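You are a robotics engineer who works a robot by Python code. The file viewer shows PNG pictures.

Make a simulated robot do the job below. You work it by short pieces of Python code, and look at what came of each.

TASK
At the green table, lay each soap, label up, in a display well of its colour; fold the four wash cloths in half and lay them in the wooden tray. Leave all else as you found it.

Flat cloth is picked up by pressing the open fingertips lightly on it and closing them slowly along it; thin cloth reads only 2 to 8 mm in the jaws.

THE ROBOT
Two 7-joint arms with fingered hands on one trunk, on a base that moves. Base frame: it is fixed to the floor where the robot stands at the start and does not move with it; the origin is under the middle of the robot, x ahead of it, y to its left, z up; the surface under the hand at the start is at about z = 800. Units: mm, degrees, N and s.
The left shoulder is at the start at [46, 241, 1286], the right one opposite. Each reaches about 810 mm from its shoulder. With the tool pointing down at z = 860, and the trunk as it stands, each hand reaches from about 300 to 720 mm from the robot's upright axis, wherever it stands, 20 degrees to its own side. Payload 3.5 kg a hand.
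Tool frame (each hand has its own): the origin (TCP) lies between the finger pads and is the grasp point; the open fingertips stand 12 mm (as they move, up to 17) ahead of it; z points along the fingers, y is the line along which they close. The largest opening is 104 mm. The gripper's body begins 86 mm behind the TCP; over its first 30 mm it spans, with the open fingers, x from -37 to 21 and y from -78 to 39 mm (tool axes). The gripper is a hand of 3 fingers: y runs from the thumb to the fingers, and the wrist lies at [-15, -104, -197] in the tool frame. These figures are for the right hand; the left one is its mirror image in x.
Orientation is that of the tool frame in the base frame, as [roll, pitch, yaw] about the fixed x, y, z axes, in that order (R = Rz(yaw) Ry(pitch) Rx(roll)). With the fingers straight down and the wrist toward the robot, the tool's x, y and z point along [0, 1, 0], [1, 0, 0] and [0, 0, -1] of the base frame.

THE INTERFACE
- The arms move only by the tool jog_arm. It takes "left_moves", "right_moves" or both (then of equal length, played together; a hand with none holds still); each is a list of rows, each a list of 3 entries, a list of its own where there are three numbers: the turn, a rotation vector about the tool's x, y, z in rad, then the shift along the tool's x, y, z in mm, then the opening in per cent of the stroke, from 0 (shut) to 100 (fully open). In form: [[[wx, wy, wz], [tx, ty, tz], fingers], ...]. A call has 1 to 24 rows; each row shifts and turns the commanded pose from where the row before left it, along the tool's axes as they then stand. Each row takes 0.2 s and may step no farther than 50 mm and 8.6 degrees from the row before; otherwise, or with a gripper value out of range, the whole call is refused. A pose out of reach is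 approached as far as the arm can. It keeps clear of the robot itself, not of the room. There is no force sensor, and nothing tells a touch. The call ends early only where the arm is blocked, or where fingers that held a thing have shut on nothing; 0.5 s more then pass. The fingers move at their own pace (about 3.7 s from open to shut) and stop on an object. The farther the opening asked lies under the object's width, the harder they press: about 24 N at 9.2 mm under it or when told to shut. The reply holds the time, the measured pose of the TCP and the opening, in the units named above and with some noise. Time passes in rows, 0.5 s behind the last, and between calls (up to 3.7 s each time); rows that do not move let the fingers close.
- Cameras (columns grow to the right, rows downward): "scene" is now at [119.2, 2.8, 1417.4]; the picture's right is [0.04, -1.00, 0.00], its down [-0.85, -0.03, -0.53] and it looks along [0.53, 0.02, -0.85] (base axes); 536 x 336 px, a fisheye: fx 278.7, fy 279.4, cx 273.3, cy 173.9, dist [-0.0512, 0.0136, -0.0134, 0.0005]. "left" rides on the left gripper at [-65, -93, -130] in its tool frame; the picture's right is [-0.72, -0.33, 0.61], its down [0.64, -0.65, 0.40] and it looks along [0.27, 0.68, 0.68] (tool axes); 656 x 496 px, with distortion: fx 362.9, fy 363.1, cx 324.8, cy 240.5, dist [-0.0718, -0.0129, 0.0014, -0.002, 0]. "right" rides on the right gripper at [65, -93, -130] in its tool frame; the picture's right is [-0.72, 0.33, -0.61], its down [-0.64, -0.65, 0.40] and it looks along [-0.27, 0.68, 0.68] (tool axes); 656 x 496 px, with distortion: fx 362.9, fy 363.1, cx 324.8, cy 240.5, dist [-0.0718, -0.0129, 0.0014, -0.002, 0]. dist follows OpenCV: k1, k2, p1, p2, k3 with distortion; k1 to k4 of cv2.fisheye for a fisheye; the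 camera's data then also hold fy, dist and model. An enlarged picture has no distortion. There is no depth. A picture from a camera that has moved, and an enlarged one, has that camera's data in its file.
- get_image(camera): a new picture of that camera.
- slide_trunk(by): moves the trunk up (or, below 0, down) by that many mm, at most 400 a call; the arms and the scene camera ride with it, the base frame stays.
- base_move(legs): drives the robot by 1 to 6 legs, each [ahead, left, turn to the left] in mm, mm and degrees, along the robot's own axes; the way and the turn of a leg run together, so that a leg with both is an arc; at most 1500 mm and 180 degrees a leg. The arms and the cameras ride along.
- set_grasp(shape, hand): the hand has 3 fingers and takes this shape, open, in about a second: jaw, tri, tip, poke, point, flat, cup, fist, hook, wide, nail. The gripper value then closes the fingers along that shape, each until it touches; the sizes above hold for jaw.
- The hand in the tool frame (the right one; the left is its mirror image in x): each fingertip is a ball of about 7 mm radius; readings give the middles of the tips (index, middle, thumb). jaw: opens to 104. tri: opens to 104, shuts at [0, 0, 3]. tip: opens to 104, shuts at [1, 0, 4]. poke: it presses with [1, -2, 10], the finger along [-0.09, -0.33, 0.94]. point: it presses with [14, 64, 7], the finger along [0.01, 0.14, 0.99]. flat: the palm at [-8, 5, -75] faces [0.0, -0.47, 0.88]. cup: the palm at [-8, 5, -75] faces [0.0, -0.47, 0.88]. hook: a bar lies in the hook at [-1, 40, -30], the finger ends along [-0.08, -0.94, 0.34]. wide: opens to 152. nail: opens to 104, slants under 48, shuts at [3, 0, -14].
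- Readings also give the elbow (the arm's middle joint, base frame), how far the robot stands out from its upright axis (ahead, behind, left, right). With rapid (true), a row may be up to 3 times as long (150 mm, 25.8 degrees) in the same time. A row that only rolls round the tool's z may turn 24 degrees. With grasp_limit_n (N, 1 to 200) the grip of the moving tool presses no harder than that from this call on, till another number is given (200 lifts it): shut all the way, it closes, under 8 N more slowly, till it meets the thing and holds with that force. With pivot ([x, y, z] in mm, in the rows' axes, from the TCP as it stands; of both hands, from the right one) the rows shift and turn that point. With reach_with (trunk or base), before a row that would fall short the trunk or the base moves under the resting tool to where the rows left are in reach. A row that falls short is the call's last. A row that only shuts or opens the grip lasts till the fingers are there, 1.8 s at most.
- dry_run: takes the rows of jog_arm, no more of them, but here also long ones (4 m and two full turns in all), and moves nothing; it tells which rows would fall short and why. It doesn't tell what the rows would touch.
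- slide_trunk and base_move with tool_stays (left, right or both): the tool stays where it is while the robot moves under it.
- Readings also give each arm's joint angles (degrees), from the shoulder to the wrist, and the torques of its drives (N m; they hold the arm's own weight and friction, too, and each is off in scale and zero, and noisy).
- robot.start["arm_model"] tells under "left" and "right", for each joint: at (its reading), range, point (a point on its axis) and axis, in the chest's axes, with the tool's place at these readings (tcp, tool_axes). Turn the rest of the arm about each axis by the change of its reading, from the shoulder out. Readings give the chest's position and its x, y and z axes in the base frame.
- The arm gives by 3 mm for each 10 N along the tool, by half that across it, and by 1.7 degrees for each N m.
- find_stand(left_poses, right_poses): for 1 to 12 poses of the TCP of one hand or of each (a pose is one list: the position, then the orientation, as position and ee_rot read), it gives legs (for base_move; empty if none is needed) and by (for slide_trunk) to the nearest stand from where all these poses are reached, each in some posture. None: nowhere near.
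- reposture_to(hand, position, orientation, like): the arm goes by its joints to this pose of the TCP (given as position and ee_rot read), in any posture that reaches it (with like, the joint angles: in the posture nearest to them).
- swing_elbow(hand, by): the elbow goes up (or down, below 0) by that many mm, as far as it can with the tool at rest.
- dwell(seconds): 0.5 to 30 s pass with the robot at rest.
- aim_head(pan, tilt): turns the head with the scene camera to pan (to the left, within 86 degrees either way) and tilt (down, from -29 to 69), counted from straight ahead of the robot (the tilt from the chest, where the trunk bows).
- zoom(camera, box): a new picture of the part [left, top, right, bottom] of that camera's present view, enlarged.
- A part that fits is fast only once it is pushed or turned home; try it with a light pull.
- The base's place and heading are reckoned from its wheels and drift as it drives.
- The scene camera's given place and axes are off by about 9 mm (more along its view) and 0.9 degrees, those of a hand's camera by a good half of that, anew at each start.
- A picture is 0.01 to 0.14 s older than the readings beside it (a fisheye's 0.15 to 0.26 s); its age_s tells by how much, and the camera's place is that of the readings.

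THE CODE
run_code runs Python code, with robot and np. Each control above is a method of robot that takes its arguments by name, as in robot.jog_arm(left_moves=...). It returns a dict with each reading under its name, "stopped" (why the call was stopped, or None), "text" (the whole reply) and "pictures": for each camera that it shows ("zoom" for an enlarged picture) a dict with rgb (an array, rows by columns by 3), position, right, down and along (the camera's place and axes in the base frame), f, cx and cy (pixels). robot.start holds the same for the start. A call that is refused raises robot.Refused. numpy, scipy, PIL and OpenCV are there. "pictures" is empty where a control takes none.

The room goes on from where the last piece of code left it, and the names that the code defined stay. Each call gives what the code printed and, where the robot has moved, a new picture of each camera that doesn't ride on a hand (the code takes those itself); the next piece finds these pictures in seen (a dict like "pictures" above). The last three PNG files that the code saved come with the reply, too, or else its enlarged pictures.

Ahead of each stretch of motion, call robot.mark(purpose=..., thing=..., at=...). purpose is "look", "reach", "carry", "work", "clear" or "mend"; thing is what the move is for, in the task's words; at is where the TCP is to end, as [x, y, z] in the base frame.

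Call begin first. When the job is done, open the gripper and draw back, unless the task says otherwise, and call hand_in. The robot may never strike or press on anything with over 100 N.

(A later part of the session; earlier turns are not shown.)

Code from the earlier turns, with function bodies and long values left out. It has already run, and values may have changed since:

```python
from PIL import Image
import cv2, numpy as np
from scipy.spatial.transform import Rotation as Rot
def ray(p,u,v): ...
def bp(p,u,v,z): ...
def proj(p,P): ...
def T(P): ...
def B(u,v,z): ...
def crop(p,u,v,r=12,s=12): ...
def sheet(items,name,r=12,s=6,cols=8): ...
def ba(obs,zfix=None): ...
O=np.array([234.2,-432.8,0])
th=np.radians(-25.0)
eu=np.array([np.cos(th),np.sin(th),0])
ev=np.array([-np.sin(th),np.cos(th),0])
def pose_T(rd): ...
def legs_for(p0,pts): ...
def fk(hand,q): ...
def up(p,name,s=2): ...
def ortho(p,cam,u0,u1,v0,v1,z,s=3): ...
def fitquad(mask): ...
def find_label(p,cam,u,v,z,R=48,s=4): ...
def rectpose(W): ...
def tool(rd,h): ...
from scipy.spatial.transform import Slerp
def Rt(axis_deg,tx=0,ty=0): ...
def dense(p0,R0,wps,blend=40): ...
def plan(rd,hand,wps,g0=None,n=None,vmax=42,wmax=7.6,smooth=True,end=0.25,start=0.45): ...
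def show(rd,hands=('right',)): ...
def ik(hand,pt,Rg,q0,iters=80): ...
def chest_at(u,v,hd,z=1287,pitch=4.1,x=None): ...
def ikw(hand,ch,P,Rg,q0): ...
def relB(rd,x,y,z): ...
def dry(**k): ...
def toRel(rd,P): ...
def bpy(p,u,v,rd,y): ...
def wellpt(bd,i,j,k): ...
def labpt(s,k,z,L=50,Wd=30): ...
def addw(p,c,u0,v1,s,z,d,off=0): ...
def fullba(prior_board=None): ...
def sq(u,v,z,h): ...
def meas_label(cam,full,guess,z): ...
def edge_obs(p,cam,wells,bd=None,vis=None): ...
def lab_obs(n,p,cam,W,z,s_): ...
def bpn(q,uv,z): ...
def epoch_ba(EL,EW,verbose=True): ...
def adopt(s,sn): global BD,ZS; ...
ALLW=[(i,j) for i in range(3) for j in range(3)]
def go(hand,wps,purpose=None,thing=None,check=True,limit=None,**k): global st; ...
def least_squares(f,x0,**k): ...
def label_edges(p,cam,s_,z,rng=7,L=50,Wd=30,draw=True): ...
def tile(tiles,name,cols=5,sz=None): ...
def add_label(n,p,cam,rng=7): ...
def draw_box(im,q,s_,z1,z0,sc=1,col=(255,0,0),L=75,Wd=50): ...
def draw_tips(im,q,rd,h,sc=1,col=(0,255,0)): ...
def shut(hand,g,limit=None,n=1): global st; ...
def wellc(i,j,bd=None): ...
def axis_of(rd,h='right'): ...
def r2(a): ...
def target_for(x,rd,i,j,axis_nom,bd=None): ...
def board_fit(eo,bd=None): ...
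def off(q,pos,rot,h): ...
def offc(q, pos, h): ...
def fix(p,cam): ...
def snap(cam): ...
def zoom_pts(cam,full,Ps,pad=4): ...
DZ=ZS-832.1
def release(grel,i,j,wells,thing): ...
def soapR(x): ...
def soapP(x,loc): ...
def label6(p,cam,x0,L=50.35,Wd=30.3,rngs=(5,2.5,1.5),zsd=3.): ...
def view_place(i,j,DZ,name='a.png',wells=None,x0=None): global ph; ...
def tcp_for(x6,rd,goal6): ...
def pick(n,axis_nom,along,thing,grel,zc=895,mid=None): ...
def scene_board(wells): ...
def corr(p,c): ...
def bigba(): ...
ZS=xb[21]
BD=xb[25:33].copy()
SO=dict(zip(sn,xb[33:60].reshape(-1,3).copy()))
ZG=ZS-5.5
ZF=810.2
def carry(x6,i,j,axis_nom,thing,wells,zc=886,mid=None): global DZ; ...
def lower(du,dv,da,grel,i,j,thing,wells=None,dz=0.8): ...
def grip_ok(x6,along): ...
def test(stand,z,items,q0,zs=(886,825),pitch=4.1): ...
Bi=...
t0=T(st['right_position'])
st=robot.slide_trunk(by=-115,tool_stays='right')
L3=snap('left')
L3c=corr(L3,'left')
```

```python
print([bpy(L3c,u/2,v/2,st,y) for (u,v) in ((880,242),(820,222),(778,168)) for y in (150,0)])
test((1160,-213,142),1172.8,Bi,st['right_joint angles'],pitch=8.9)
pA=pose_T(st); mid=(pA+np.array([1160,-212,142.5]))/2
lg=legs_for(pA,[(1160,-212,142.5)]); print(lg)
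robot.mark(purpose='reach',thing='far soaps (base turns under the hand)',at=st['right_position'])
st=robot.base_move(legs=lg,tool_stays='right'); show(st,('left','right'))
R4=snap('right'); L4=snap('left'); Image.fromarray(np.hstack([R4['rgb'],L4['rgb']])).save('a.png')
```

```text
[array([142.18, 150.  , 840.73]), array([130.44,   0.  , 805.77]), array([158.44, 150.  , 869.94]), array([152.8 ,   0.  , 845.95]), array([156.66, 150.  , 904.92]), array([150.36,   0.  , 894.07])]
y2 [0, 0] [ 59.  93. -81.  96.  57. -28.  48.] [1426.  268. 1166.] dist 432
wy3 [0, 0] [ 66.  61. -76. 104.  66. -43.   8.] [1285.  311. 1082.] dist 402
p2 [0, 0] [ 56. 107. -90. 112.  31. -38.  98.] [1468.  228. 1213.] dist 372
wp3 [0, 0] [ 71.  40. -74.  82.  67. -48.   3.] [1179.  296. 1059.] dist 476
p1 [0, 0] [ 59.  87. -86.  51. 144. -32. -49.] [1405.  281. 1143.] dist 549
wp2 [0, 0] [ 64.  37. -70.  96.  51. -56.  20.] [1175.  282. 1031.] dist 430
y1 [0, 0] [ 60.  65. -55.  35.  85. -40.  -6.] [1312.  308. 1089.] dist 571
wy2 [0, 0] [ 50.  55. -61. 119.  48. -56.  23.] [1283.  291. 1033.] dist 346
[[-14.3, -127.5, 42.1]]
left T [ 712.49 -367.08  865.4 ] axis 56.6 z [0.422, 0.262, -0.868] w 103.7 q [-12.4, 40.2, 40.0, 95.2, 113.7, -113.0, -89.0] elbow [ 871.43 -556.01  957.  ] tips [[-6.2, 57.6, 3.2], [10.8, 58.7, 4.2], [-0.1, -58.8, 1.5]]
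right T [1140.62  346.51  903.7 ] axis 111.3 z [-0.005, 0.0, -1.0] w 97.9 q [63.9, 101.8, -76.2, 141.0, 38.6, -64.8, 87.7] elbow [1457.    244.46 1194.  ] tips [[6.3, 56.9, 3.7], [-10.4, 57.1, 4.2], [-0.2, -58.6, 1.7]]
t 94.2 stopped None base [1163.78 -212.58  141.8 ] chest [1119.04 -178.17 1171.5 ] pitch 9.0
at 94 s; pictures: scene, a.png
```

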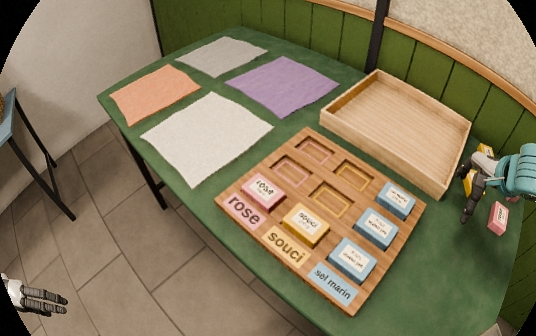

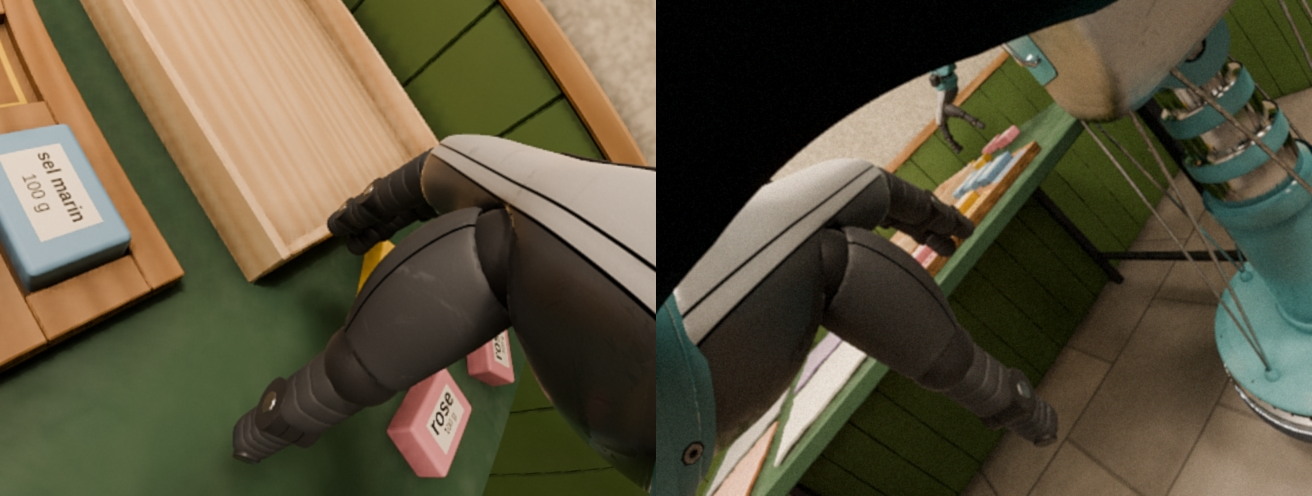

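```python
b,eo=scene_board([(0,1),(0,2),(1,1),(1,2)])
print([(o[2],o[3],o[4],float(round(o[6],1))) for o in eo])
Sf=snap('scene')
def chk(cam,full,g,z,name=''):
    p=zoom_pts(cam,full,sq(g[0],g[1],z,45)); x,cnt,pp=label6(p,cam,np.r_[g[:2],z,g[2],0,0],rngs=(8,2.5,1.5),zsd=.3 if cam=='scene' else 1); print(name,cam,x,cnt,'d',x[[0,1,3]]-g); return x
for ij in ((0,0),(1,0),(2,0),(2,1),(2,2)): chk('scene',Sf,np.r_[wellc(*ij),BD[2]],840.2,ij)
chk('right',R4,np.r_[wellc(2,2),BD[2]],840.2,'b(2,2)'); chk('right',R4,SO['p2'],ZS,'p2'); chk('scene',Sf,SO['p2'],ZS,'p2')
pb=zoom_pts('scene',Sf,[wellpt(BD,i,j,k) for i,j in ALLW for k in range(4)],pad=15); up(pb,'a.png')
```

```text
scene board shift [ 3.52  3.92 -0.46] 14 0.21
[(0, 1, 0, -4.7), (0, 1, 3, 3.1), (0, 1, 3, 3.3), (0, 2, 0, -4.6), (0, 2, 3, 4.0), (0, 2, 3, 4.2), (1, 1, 0, -4.2), (1, 1, 0, -3.9), (1, 1, 3, 3.3), (1, 1, 3, 3.5), (1, 2, 0, -4.2), (1, 2, 0, -3.9), (1, 2, 3, 4.2), (1, 2, 3, 4.4)]
(0, 0) scene [852.22  70.59 953.8   -4.76   5.35  -7.81] [10, 6, 14, 9] d [ 56.66 -57.33  -4.09]
(1, 0) scene [907.13 132.46 837.71  -1.13  -0.35  -0.07] [14, 9, 14, 9] d [ 1.76  5.81 -0.47]
(2, 0) scene [1018.53  129.09  838.79   -1.06   -0.02   -0.  ] [14, 9, 14, 9] d [ 3.34  3.72 -0.4 ]
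(2, 1) scene [1019.84  214.55  838.59   -1.13    0.06   -0.05] [14, 9, 14, 9] d [ 3.65  4.24 -0.47]
(2, 2) scene [1021.65  299.96  839.27   -1.12    0.11   -0.06] [14, 9, 14, 9] d [ 4.48  4.73 -0.45]
b(2,2) right [1020.58  299.35  839.08   -1.49   -0.07    0.09] [14, 9, 14, 9] d [ 3.41  4.11 -0.83]
p2 right [1297.33  461.1   829.81  -88.99   -0.      0.03] [14, 9, 14, 9] d [ 7.63 -1.15 -0.98]
p2 scene [1296.47  463.37  829.6   -88.63   -0.5    -0.12] [14, 9, 14, 9] d [ 6.77  1.12 -0.62]
at 94 s; pictures: a.png
```

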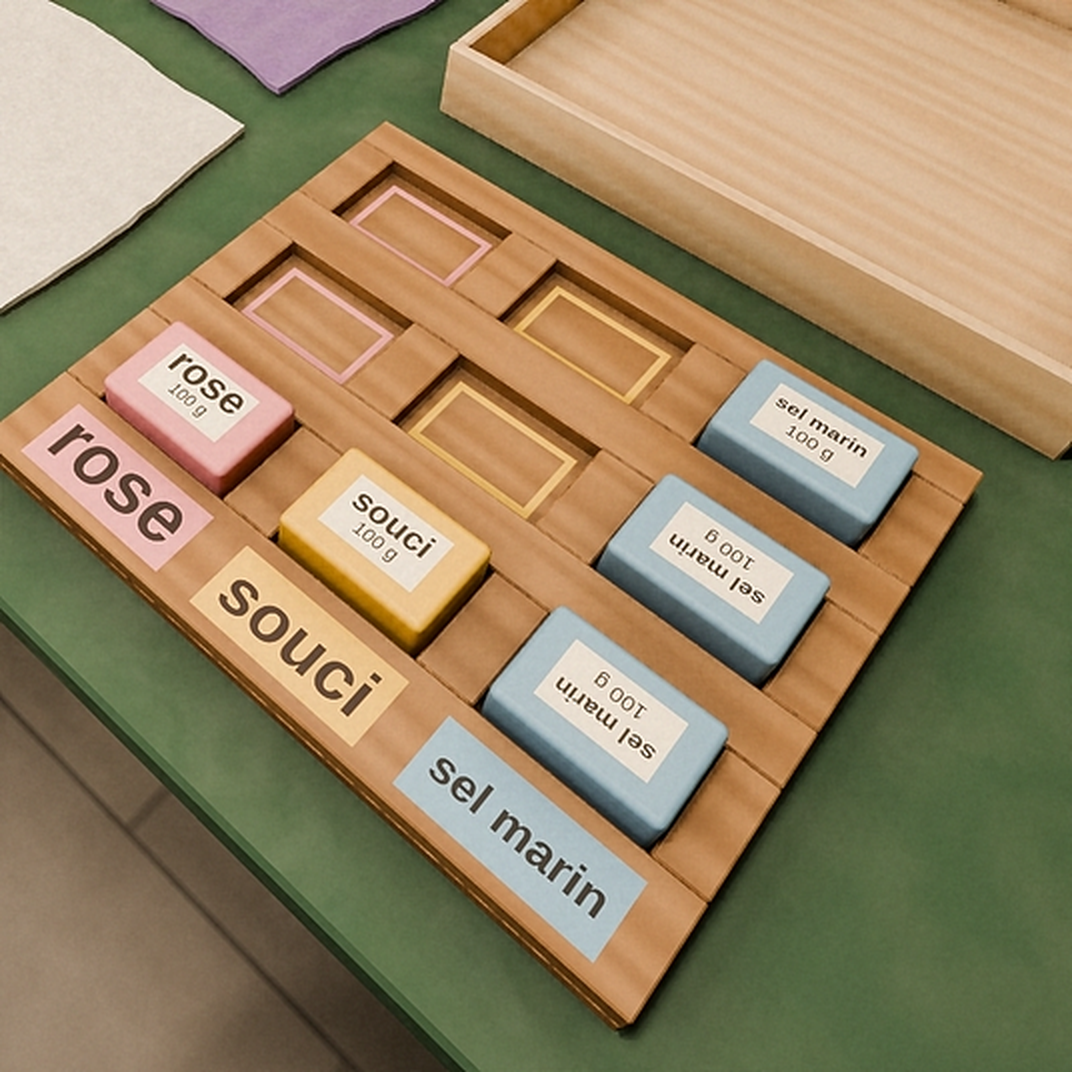

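```python
def reframe(c,s,d):
    global O,th,eu,ev
    c=np.array(c,float); o=r2(d)@(-c)+c+s; O=B(o[0],o[1],0); th=th+np.radians(d); eu=np.array([np.cos(th),np.sin(th),0]); ev=np.array([-np.sin(th),np.cos(th),0])
reframe(BD[:2],[3.4,4.0],-0.62); show(st)
def pick(n,axis_nom,along,thing,grel,zc=895,mid=None,lift=True):
    u,v,a=SO[n]; ax=a+(0 if along else 90); ax+=180*round((axis_nom-ax)/180); g=96 if along else 72
    t0=T(st['right_position']); a0=axis_of(st); Rn=tool(st,'right')[1]; c=np.array([u,v])+r2(ax+90)@[1.0,0]
    d=c-t0[:2]; L=np.linalg.norm(d); d/=L; da=ax-a0
    wp=[(B(*t0[:2],t0[2]+26),Rn,grel,26),(B(*(t0[:2]+d*min(45,L*.25)),zc),Slerp([0,1],Rot.from_matrix([Rn,Rt(ax)]))(0.2).as_matrix(),g)] if lift else []
    if mid is not None: wp.append(mid)
    wp+=[(B(*(c-d*min(35,L*.2)),zc-5),Rt(ax-da*.08),g),(B(*c,ZG+30),Rt(ax),g,32),(B(*c,ZG),Rt(ax),g,20)]
    if not go('right',wp,'reach',thing): return None
    shut('right',0,limit=14); show(st)
    Rg=snap('right'); p=zoom_pts('right',Rg,sq(u,v,ZS,45)); x6,cnt,pp=label6(p,'right',np.r_[u,v,ZS,a,0,0],rngs=(7,2.5,1.5),zsd=.3); print('label',x6,cnt,x6[[0,1,3]]-SO[n])
    up(Rg,'c.png',1)
    return x6
x6=pick('y2',121,True,'yellow soap',96,zc=895,lift=False)
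if x6 is not None and grip_ok(x6,True): x6,b,eo=carry(x6,1,2,180,'yellow soap',[(0,1),(1,1)],zc=902)
```

```text
right T [1135.79  345.    903.7 ] axis 111.9 z [-0.005, 0.0, -1.0] w 97.9 q [63.9, 101.8, -76.2, 141.0, 38.6, -64.8, 87.7] elbow [1453.25  246.38 1194.  ] tips [[6.3, 56.9, 3.7], [-10.4, 57.1, 4.2], [-0.2, -58.6, 1.7]]
t 94.2 stopped None base [1165.   -213.81  142.42] chest [1119.89 -179.88 1171.5 ] pitch 9.0
9 rows; err [-0.34  0.83  0.9 ] 0.26
right T [1178.19  510.29  825.3 ] axis 121.2 z [-0.004, 0.001, -1.0] w 76.5 q [54.8, 93.4, -76.8, 95.9, 57.8, -27.9, 48.2] elbow [1426.36  270.08 1166.  ] tips [[6.0, 42.1, 3.9], [-11.4, 42.9, 3.8], [-0.5, -45.7, 4.0]]
t 99.2 stopped None base [1164.91 -213.85  142.42] chest [1119.58 -179.92 1171.5 ] pitch 9.0
label [1179.    509.5   829.95  -58.91   -0.06    0.07] [8, 6, 14, 9] [-0.76 -0.61 -0.  ]
grip 74.2 True
14 rows; err [-0.33  0.82 -0.98] 0.45
right T [905.59 296.83 849.3 ] axis 179.1 z [0.005, -0.002, -1.0] w 76.2 q [65.6, 61.0, -70.6, 106.3, 66.7, -48.2, 9.0] elbow [1287.04  310.84 1082.  ] tips [[6.0, 42.1, 3.9], [-11.4, 42.9, 3.8], [0.7, -45.7, 2.7]]
t 102.5 stopped None base [1164.91 -213.85  142.42] chest [1119.53 -179.83 1171.1 ] pitch 9.0
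soap6 [906.55 297.52 853.8   -0.59   0.65  -0.21] [7, 6, 14, 5] well [906.68 294.95] board shift [-0.68 -1.56 -0.01] 8 
 bottom-well [-0.01  2.92] dyaw 0.08 bottom z [824.  824.2 823.7 823.4]
at 103 s; pictures: scene, c.png, a.png
```

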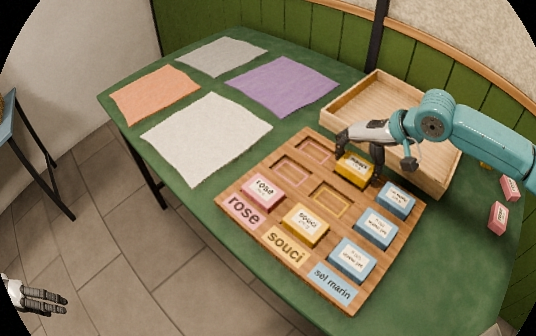

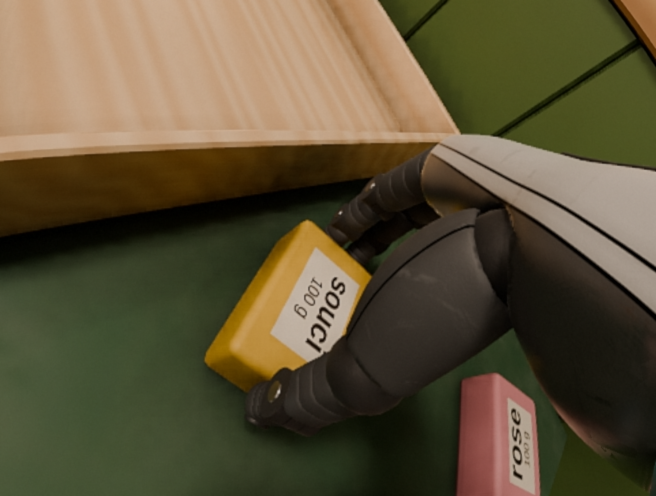

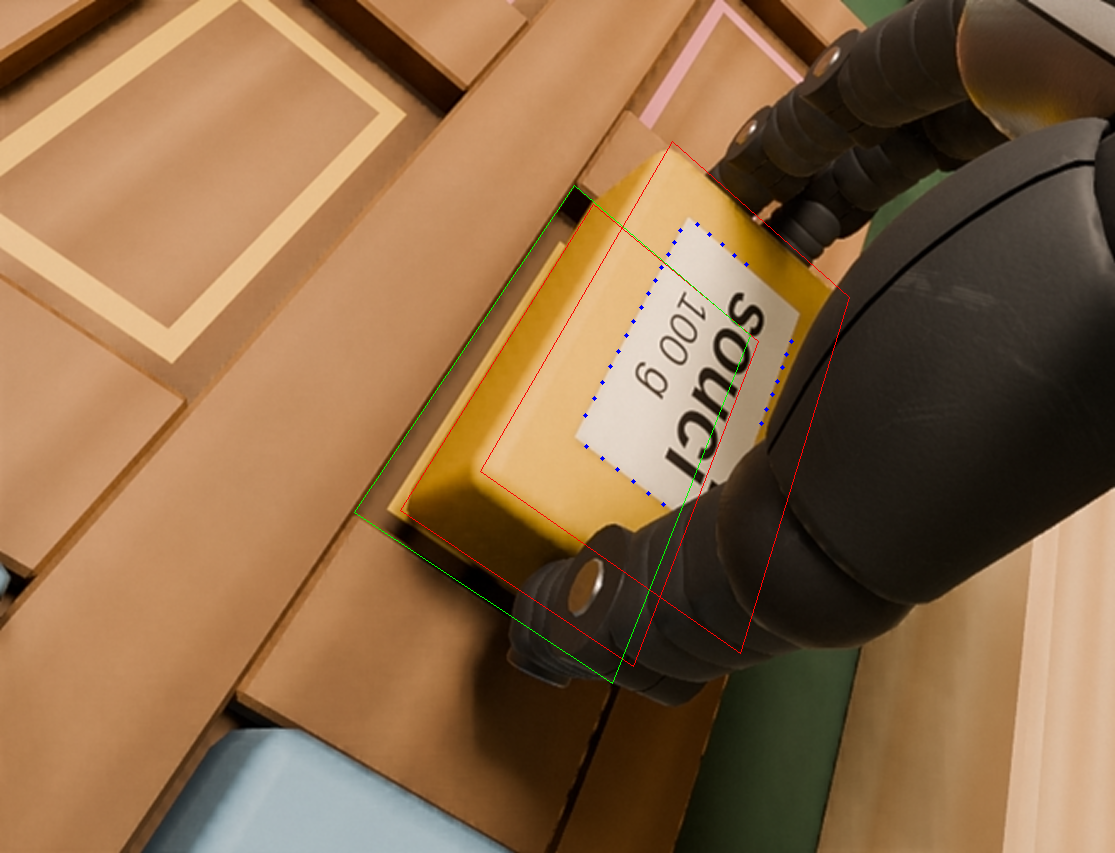

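```python
test(pose_T(st),1171.5,[('p2x',1290,462,182),('m',1050,380,136),('wp3x',797,297,90)],st['right_joint angles'],pitch=9)
if lower(0,-2.3,0,82,1,2,'yellow soap',wells=[(0,1),(1,1)]):
    Image.open('a.png').save('b.png')
    x6=pick('p2',182,False,'pink soap',82,zc=900)
    if x6 is not None and grip_ok(x6,False):
        r_=carry(x6,0,2,90,'pink soap',[(0,1),(0,2)],zc=902)
```

```text
p2x [0, 0] [  66.   99.  -96.   73.  155.  -52. -100.] [1449.  253. 1175.] dist 501
m [6, 1] [-43. 144. -12. 118. 162.  30. -15.] [1196.  293. 1294.] dist 350
wp3x [175, 172] [-64. 144.  22.  94. 162.  17.  22.] [1156.  307. 1217.] dist 493
3 rows; err [-0.81 -0.63  3.05] 0.25
soap6 [906.27 291.36 844.87  -1.48  14.17   0.53] [8, 7, 14, 8] well [906.77 294.69] board shift [-0.55 -1.82  0.01] 8 
 bottom-well [-0.59  4.03] dyaw -0.82 bottom z [822.3 821.6 809.3 810. ]
NOT SEATED
right T [905.14 293.62 839.4 ] axis 179.2 z [0.002, 0.001, -1.0] w 74.9 q [64.4, 60.4, -70.9, 105.8, 65.4, -46.9, 9.3] elbow [1285.23  309.98 1078.  ] tips [[6.0, 42.1, 3.9], [-10.9, 42.4, 4.2], [1.1, -46.6, 3.3]]
t 103.5 stopped None base [1164.95 -213.94  142.42] chest [1119.92 -180.64 1171.2 ] pitch 9.0
at 104 s; pictures: scene, a.png
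```

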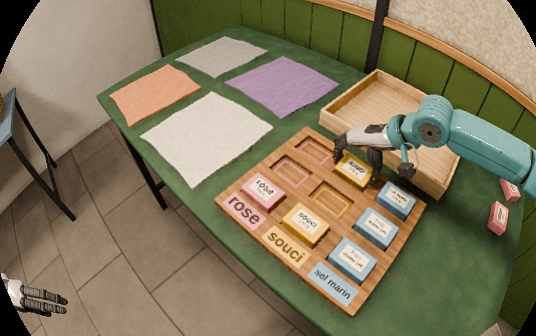

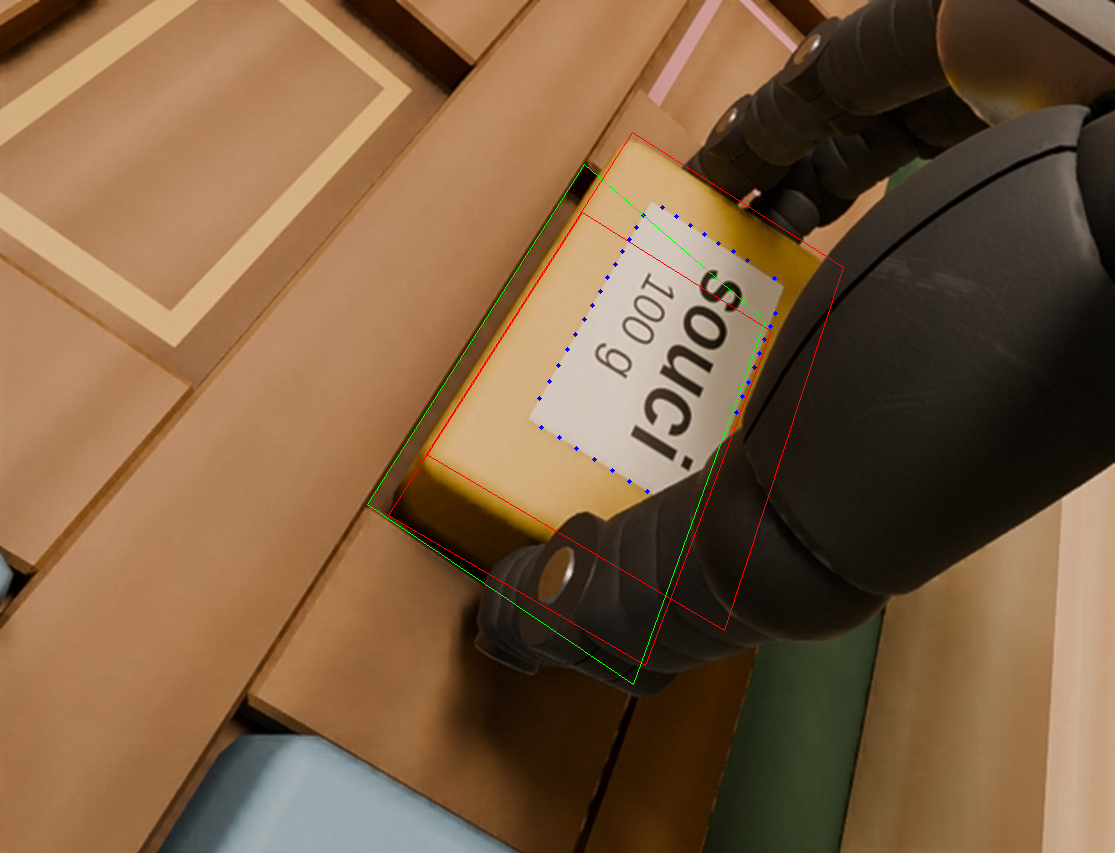

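```python
p_,R_=tool(st,'right')
robot.mark(purpose='mend',thing='yellow soap',at=(p_-4*ev).tolist())
def rel(d,g,R_=None,w=(0,0,0)): return [list(map(float,w)),[float(x) for x in R_.T@d],g]
st=robot.jog_arm(right_moves=[rel(np.array([0,0,4.2])-1.0*ev+0.5*eu,0,R_),rel(-3.3*ev,0,R_)]); show(st)
x6,b,eo=view_place(1,2,DZ,wells=[(0,1),(1,1)],x0=[906,288,845.5,-1,14,0])
```

```text
right T [906.3  290.73 840.1 ] axis 179.1 z [0.007, -0.002, -1.0] w 74.9 q [64.3, 60.6, -70.9, 106.8, 64.6, -47.5, 10.4] elbow [1286.57  309.51 1078.  ] tips [[6.0, 42.1, 3.9], [-10.3, 43.5, 4.1], [0.5, -44.6, 3.1]]
t 104.2 stopped None base [1164.91 -213.85  142.42] chest [1119.35 -179.91 1171.  ] pitch 9.0
soap6 [907.   289.94 845.17  -0.43   9.96   0.3 ] [8, 6, 14, 5] well [906.28 293.99] board shift [-1.04 -2.51  0.02] 8 
 bottom-well [0.6  1.14] dyaw 0.22 bottom z [820.2 819.8 811.1 811.5]
at 104 s; pictures: scene, a.png
```

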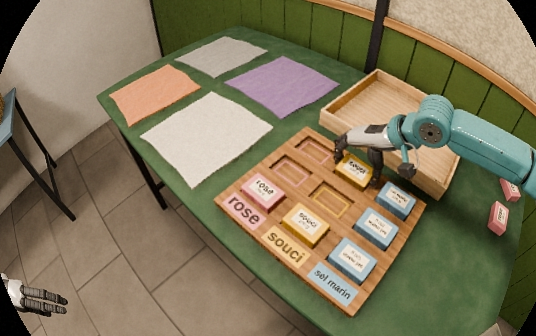

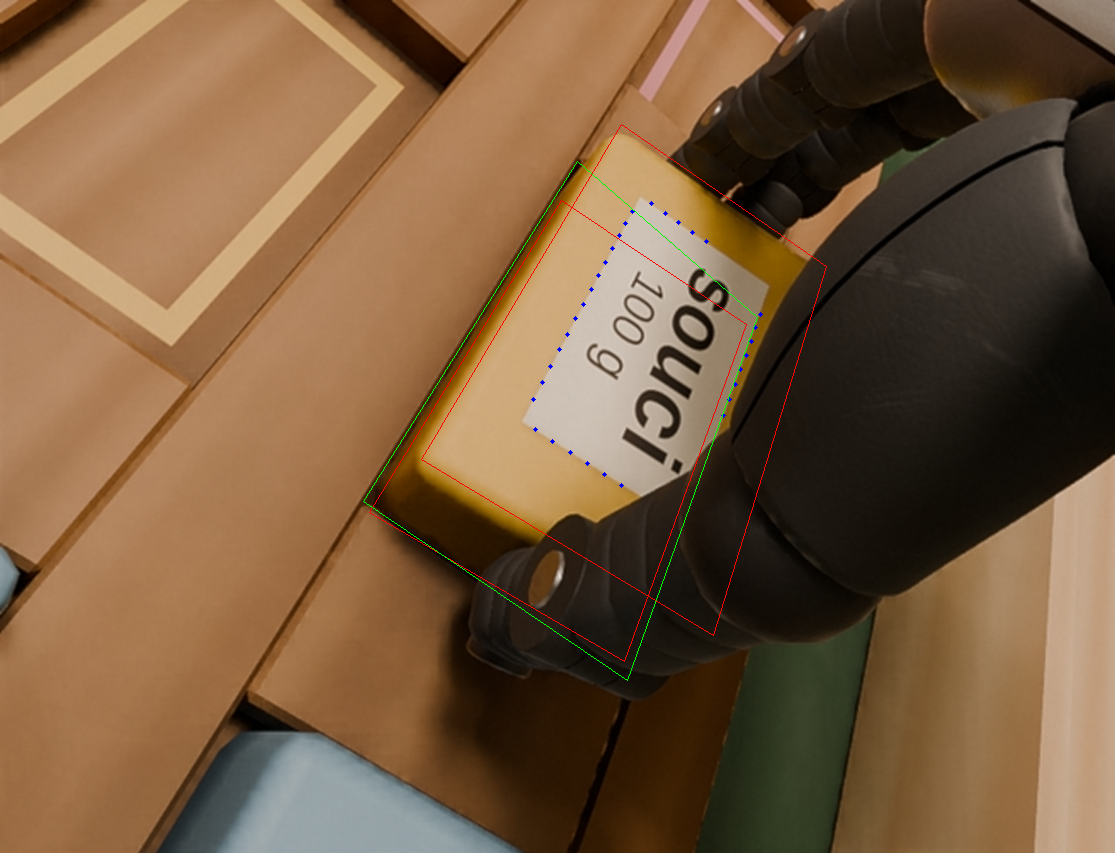

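```python
robot.mark(purpose='clear',thing='yellow soap',at=st['right_position'])
shut('right',83); show(st)
x6,b,eo=view_place(1,2,ZF+30-st['right_position'][2],wells=[(0,1),(1,1)])
test(pose_T(st),1171.5,[('p2',1290,462,92),('m',1050,380,136),('wp3',797,297,180),('m',1050,450,150),('p1',1313,607,127),('m',1050,400,150),('wp2',796,212,180),('m',1000,440,146),('y1',1201,665,112),('m',1050,440,146),('wy2',906,211,180)],st['right_joint angles'],pitch=9)
```

```text
right T [905.89 290.65 840.9 ] axis 179.1 z [0.005, -0.002, -1.0] w 87.4 q [64.4, 60.6, -70.8, 106.8, 64.8, -47.5, 10.4] elbow [1286.57  309.51 1078.  ] tips [[5.7, 49.7, 4.6], [-10.6, 50.7, 3.8], [-0.9, -51.5, 2.3]]
t 105.6 stopped None base [1164.91 -213.85  142.42] chest [1119.4 -180.  1171.1] pitch 9.0
soap6 [907.19 293.46 839.95  -0.63   0.43   0.18] [8, 6, 14, 6] well [906.7  294.67] board shift [-0.62 -1.83  0.02] 8 
 bottom-well [ 0.4  -0.99] dyaw 0.02 bottom z [810.3 810.  809.6 809.9]
p2 [0, 0] [ 54. 108. -88. 113.  31. -38.  99.] [1467.  231. 1215.] dist 370
m [0, 0] [ 51.  83. -69. 118.  37. -46.  63.] [1393.  288. 1129.] dist 350
wp3 [0, 0] [ 69.  39. -70.  82.  66. -49.   2.] [1179.  293. 1051.] dist 477
m [0, 0] [ 55.  81. -68.  97.  70. -33.  16.] [1381.  293. 1123.] dist 427
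p1 [0, 0] [ 55.  88. -81.  52. 142. -32. -48.] [1409.  281. 1143.] dist 548
m [0, 0] [ 40.  83. -56. 110.  56. -36.  32.] [1397.  285. 1126.] dist 383
wp2 [0, 0] [ 59.  34. -61.  96.  49. -60.  16.] [1177.  270. 1009.] dist 432
m [0, 0] [ 45.  70. -50.  97.  57. -46.  26.] [1351.  295. 1079.] dist 429
y1 [0, 0] [ 55.  64. -42.  36.  77. -43.  -5.] [1313.  306. 1080.] dist 570
m [0, 0] [ 33.  79. -44. 101.  61. -39.  25.] [1389.  286. 1106.] dist 413
wy2 [0, 0] [ 43.  52. -51. 118.  47. -60.  18.] [1285.  278. 1009.] dist 348
at 106 s; pictures: scene, a.png
```

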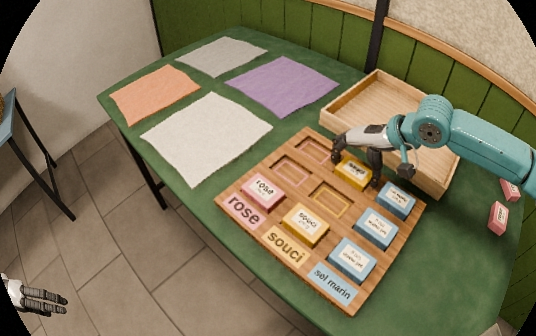

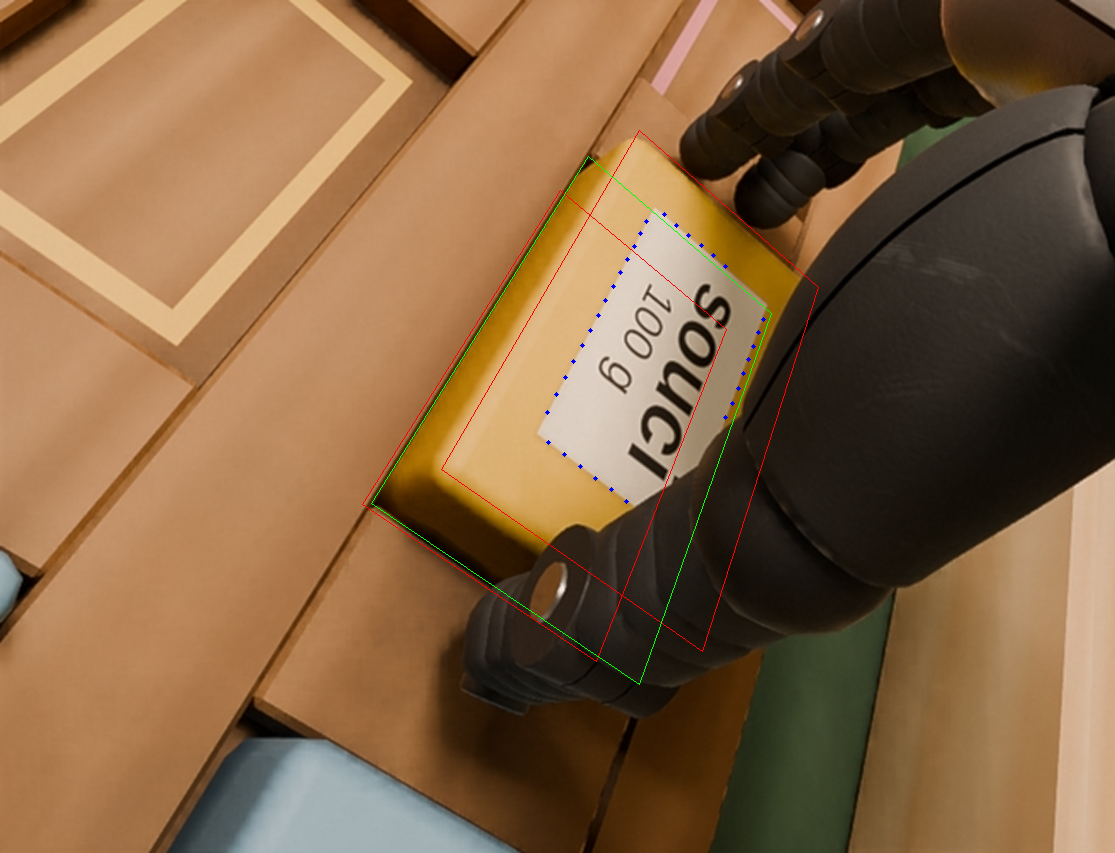

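```python
BD[:2]+=[-0.6,-1.7]
def carry(x6,i,j,axis_nom,thing,wells,zc=886,mid=None):
    global DZ
    DZ=x6[2]-st['right_position'][2]
    tg,ax=target_for(x6[[0,1,3]],st,i,j,axis_nom); t0=T(st['right_position']); a0=axis_of(st); da=ax-a0
    d=tg-t0[:2]; L=np.linalg.norm(d); d/=L; zr=BD[7]+9+30-DZ
    wp=[(B(*t0[:2],t0[2]+34),Rt(a0),0,24),(B(*(t0[:2]+d*min(45,L*.25)),zc),Rt(a0+da*.12),0)]
    if mid is not None: wp.append(mid)
    wp+=[(B(*(tg-d*min(40,L*.2)),zc-5),Rt(ax-da*.08),0),(B(*tg,zr+14),Rt(ax),0,28),(B(*tg,zr),Rt(ax),0,16)]
    if not go('right',wp,'carry',thing): return None
    show(st); return view_place(i,j,DZ,wells=wells)
def lower(du,dv,da,grel,i,j,thing,wells=None,dz=0.8):
    global st
    t0=T(st['right_position']); p_,R_=tool(st,'right'); drop=t0[2]-(ZF+30-DZ+dz); w=R_.T@[0,0,np.radians(da)]; dn=np.array([0,0,-1.])
    rows=[rel(du*eu+dv*ev+dn*1.5,0,R_,w),rel(dn*2,0,R_),rel(dn*4,0,R_)]+[rel(dn*(drop-7.5)*f,0,R_) for f in (.6,.4)]
    st=robot.jog_arm(right_moves=rows); zf=t0[2]-drop
    x6,b,eo=view_place(i,j,DZ,name='a.png',wells=wells)
    if st['right_position'][2]-zf>2.2 or max(abs(x6[4:]))>4.5:
        print('NOT SEATED'); show(st); return False
    robot.mark(purpose='clear',thing=thing,at=st['right_position'])
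    shut('right',grel); show(st)
    view_place(i,j,ZF+30-st['right_position'][2],wells=wells); return True
x6=pick('p2',92,True,'pink soap',83,zc=897)
if x6 is not None and grip_ok(x6,True): r_=carry(x6,0,2,180,'pink soap',[(0,1),(1,1)],zc=902)
```

```text
17 rows; err [-0.15  0.63 -1.  ] 0.36
right T [1288.38  462.76  824.  ] axis 92.3 z [0.004, 0.0, -1.0] w 74.2 q [58.8, 107.5, -91.6, 112.5, 32.0, -39.3, 96.5] elbow [1469.94  227.76 1208.  ] tips [[5.4, 43.0, 4.2], [-11.3, 42.3, 4.8], [0.1, -45.2, 2.9]]
t 111.2 stopped None base [1164.91 -213.85  142.42] chest [1119.27 -179.73 1170.3 ] pitch 9.1
label [1289.03  462.89  829.73  -88.16   -0.31    0.02] [4, 6, 14, 9] [-0.67  0.64 -0.15]
grip 73.8 True
18 rows; err [0.   1.72 1.81] 0.59
right T [796.28 296.98 855.5 ] axis 179.5 z [-0.009, 0.002, -1.0] w 73.0 q [70.3, 40.5, -67.7, 85.0, 66.3, -53.2, 3.7] elbow [1181.7   296.93 1059.  ] tips [[5.4, 43.0, 4.2], [-11.3, 42.3, 4.8], [0.1, -45.2, 2.9]]
t 115.3 stopped None base [1164.91 -213.85  142.42] chest [1119.4  -179.78 1170.8 ] pitch 9.1
soap6 [795.5  298.63 860.23  -0.56  -0.66   1.16] [9, 6, 14, 9] well [797.15 295.91] board shift [ 0.25 -0.15  0.01] 4 
 bottom-well [-2.26  2.38] dyaw 0.1 bottom z [830.7 829.2 829.8 831.3]
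at 115 s; pictures: scene, c.png, a.png
```

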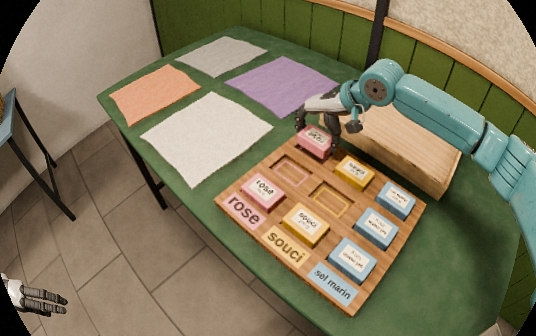

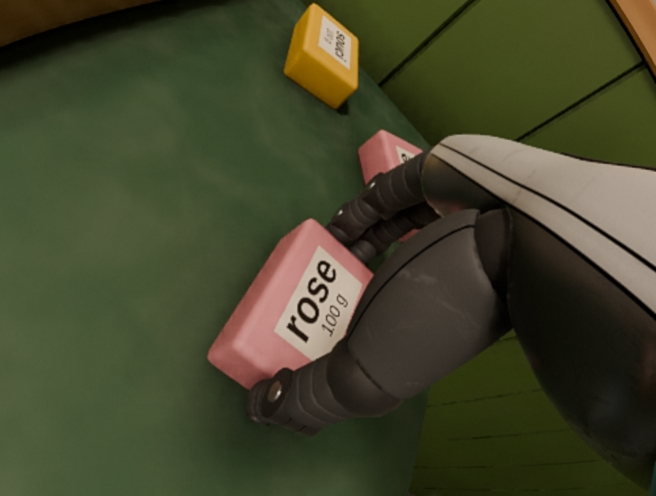

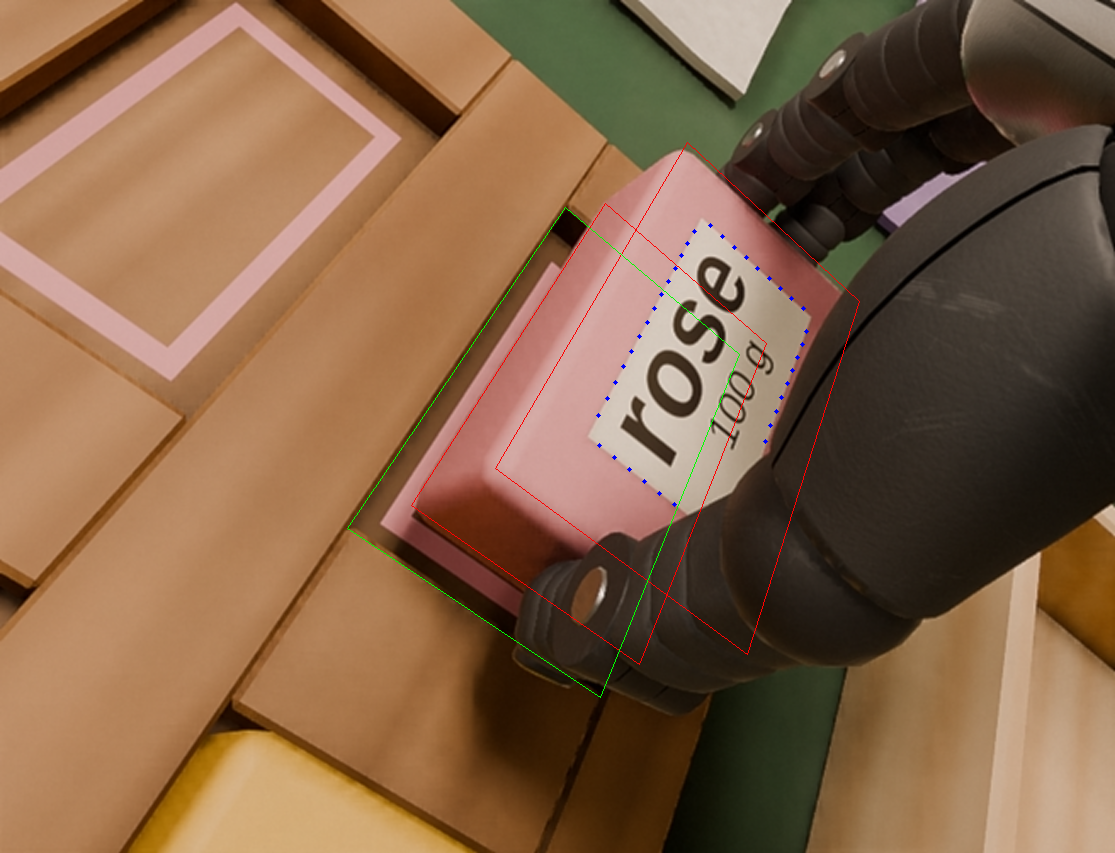

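```python
if lower(1.5,-1.6,0,83,0,2,'pink soap',wells=[(0,1),(1,1)],dz=1.5):
    Image.open('a.png').save('b.png')
    x6=pick('p1',127,True,'pink soap',83,zc=897)
    if x6 is not None and grip_ok(x6,True): r_=carry(x6,0,1,180,'pink soap',[(1,1)],zc=902)
```

```text
soap6 [797.07 297.63 840.83  -0.42  -0.46   1.1 ] [9, 6, 14, 9] well [797.26 296.04] board shift [0.37 0.   0.02] 5 
 bottom-well [-0.77  1.35] dyaw 0.22 bottom z [811.4 809.9 810.3 811.8]
right T [797.96 295.79 836.6 ] axis 179.5 z [-0.009, 0.002, -1.0] w 86.7 q [68.4, 40.1, -68.0, 84.0, 65.2, -51.1, 3.2] elbow [1182.99  294.22 1051.  ] tips [[5.1, 50.4, 4.0], [-11.0, 49.8, 3.7], [-0.1, -50.7, 3.1]]
t 117.7 stopped None base [1164.91 -213.85  142.42] chest [1119.44 -179.87 1170.8 ] pitch 9.1
soap6 [797.67 297.1  839.35  -0.56   0.13   0.27] [9, 6, 14, 9] well [797.02 295.66] board shift [ 0.07 -0.45 -0.02] 5 
 bottom-well [0.51 1.52] dyaw 0.12 bottom z [809.6 809.2 809.1 809.5]
20 rows; err [0.29 1.04 2.3 ] 0.32
right T [1312.14  607.24  826.8 ] axis 126.9 z [0.005, 0.001, -1.0] w 78.4 q [50.5, 87.9, -75.6, 52.2, 140.5, -31.7, -46.7] elbow [1409.52  279.75 1143.  ] tips [[5.8, 47.1, 6.0], [-10.8, 44.5, 4.4], [1.2, -41.6, 3.0]]
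t 123.9 stopped None base [1164.91 -213.85  142.42] chest [1119.36 -179.69 1170.8 ] pitch 9.1
label [1310.69  609.14  829.81  -54.47   -0.18   -0.08] [10, 7, 14, 9] [-2.66  2.36 -1.28]
grip 73.4 True
21 rows; err [0.04 0.93 0.39] 0.2
right T [797.97 212.06 856.8 ] axis -179.3 z [-0.001, -0.003, -1.0] w 82.6 q [67.6, 38.1, -68.7, 99.0, 54.6, -59.0, 19.9] elbow [1175.31  289.43 1045.  ] tips [[5.7, 48.6, 6.1], [-10.8, 44.5, 4.4], [0.5, -43.2, 3.6]]
t 128.6 stopped None base [1164.91 -213.85  142.42] chest [1119.58 -179.92 1171.4 ] pitch 9.0
soap6 [795.68 212.3  859.02  -0.32   1.93   0.09] [10, 7, 14, 9] well [795.94 211.15] board shift [0. 0. 0.] 0 
 bottom-well [-0.3   2.16] dyaw 0.35 bottom z [829.9 829.8 828.1 828.3]
at 129 s; pictures: scene, b.png, c.png, a.png
```

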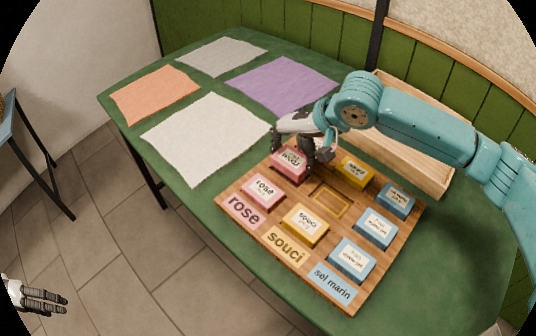

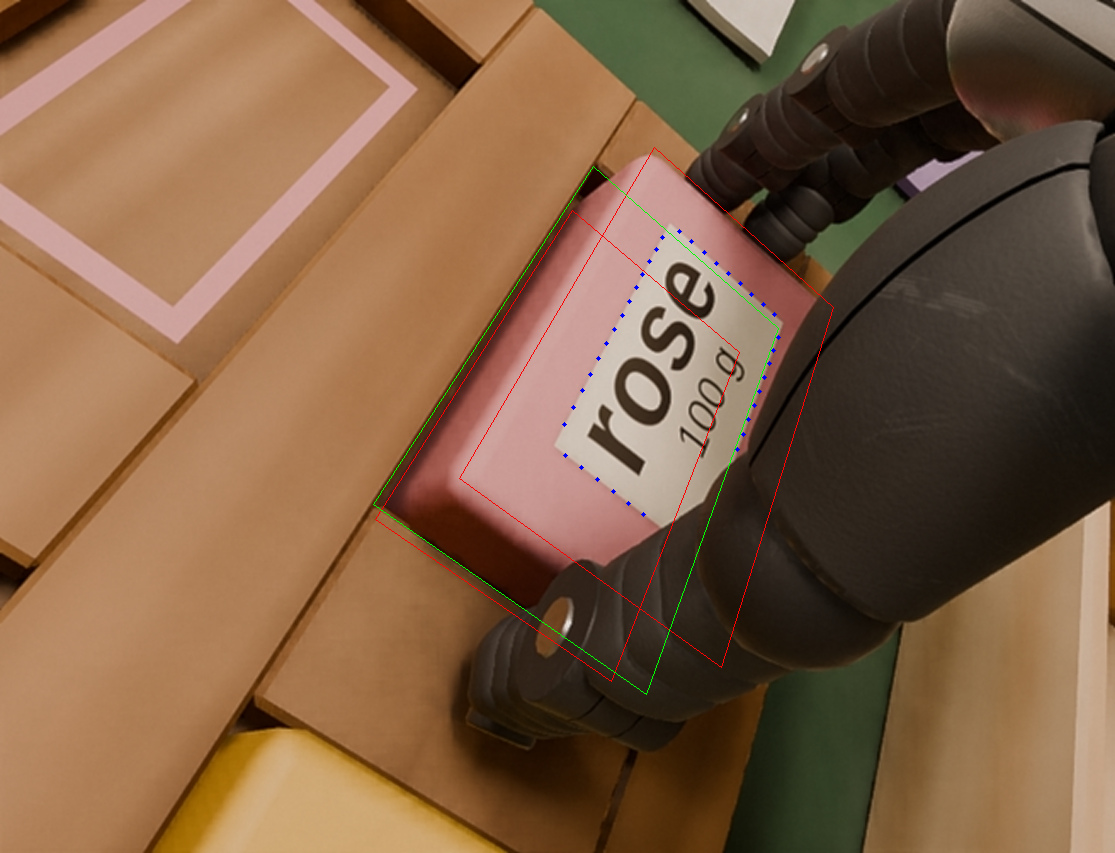

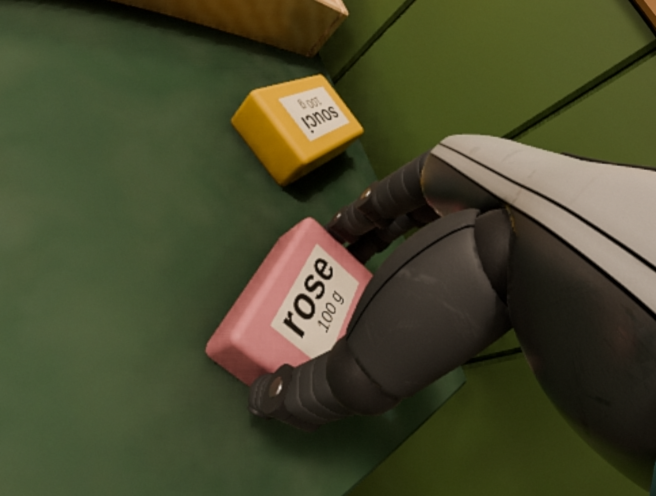

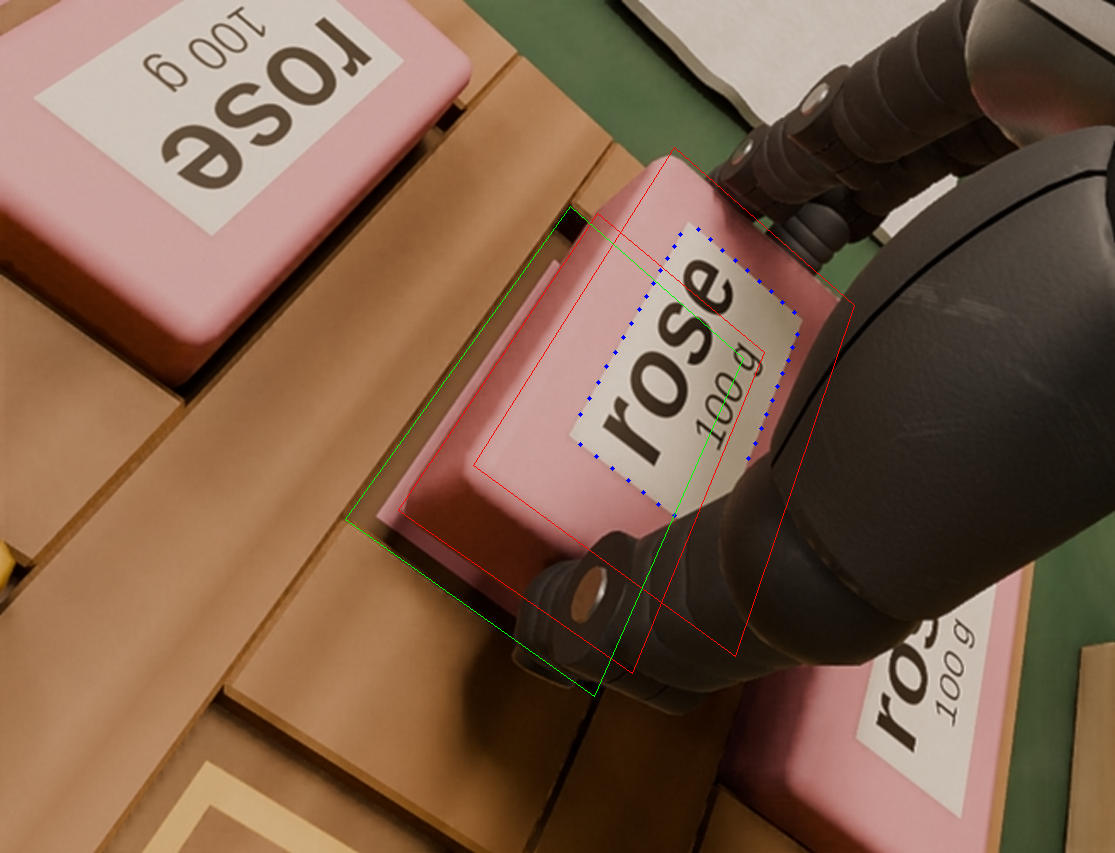

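```python
if lower(0.2,-2.2,-0.3,85,0,1,'pink soap',wells=None,dz=0.8):
    Image.open('a.png').save('b.png')
    x6=pick('y1',112,True,'yellow soap',85,zc=897)
    if x6 is not None and grip_ok(x6,True): r_=carry(x6,1,1,180,'yellow soap',None,zc=902)
```

```text
soap6 [796.35 210.15 840.83  -0.21   0.48  -0.51] [10, 7, 14, 8] well [795.94 211.15] board shift [0. 0. 0.] 0 
 bottom-well [ 0.68 -0.75] dyaw 0.45 bottom z [810.7 811.4 811.  810.3]
right T [798.64 209.5  838.3 ] axis -179.8 z [0.0, -0.004, -1.0] w 90.9 q [65.6, 37.6, -69.3, 98.1, 52.2, -57.3, 20.6] elbow [1176.14  285.39 1036.  ] tips [[5.9, 53.1, 5.3], [-11.0, 51.1, 3.7], [0.1, -51.9, 3.0]]
t 131.4 stopped None base [1164.91 -213.85  142.42] chest [1119.58 -179.92 1171.4 ] pitch 9.0
soap6 [796.6  210.26 839.86  -0.16  -0.02   0.09] [9, 7, 14, 9] well [795.94 211.15] board shift [0. 0. 0.] 0 
 bottom-well [ 0.62 -0.9 ] dyaw 0.5 bottom z [809.9 809.8 809.8 809.9]
21 rows; err [-0.03  1.06 -0.7 ] 0.4
right T [1199.    665.11  824.1 ] axis 112.4 z [-0.002, -0.005, -1.0] w 74.2 q [60.7, 64.6, -54.1, 34.0, 85.2, -40.9, -6.8] elbow [1308.92  309.14 1087.  ] tips [[6.1, 43.3, 4.2], [-10.9, 44.2, 4.3], [-0.3, -44.0, 3.0]]
t 138.2 stopped None base [1164.91 -213.85  142.42] chest [1119.31 -179.82 1170.7 ] pitch 9.1
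label [1199.14  665.55  830.03  -67.93   -0.1     0.34] [6, 6, 14, 9] [-1.58  0.98 -0.01]
grip 73.8 True
19 rows; err [-1.45  2.2  -1.69] 0.36
right T [903.86 210.94 851.8 ] axis 179.5 z [0.001, 0.005, -1.0] w 72.6 q [58.0, 56.8, -65.6, 121.0, 50.2, -57.4, 26.4] elbow [1277.94  302.05 1054.  ] tips [[6.1, 43.3, 4.2], [-11.3, 43.6, 4.3], [-0.3, -44.6, 2.9]]
t 142.5 stopped None base [1164.91 -213.85  142.42] chest [1119.44 -179.87 1171.  ] pitch 9.0
soap6 [903.97 211.9  857.44  -0.96  -1.59   0.76] [6, 6, 14, 3] well [905.76 209.88] board shift [0. 0. 0.] 0 
 bottom-well [-2.2  1.2] dyaw -0.29 bottom z [827.3 826.3 827.6 828.6]
at 143 s; pictures: scene, b.png, c.png, a.png
```

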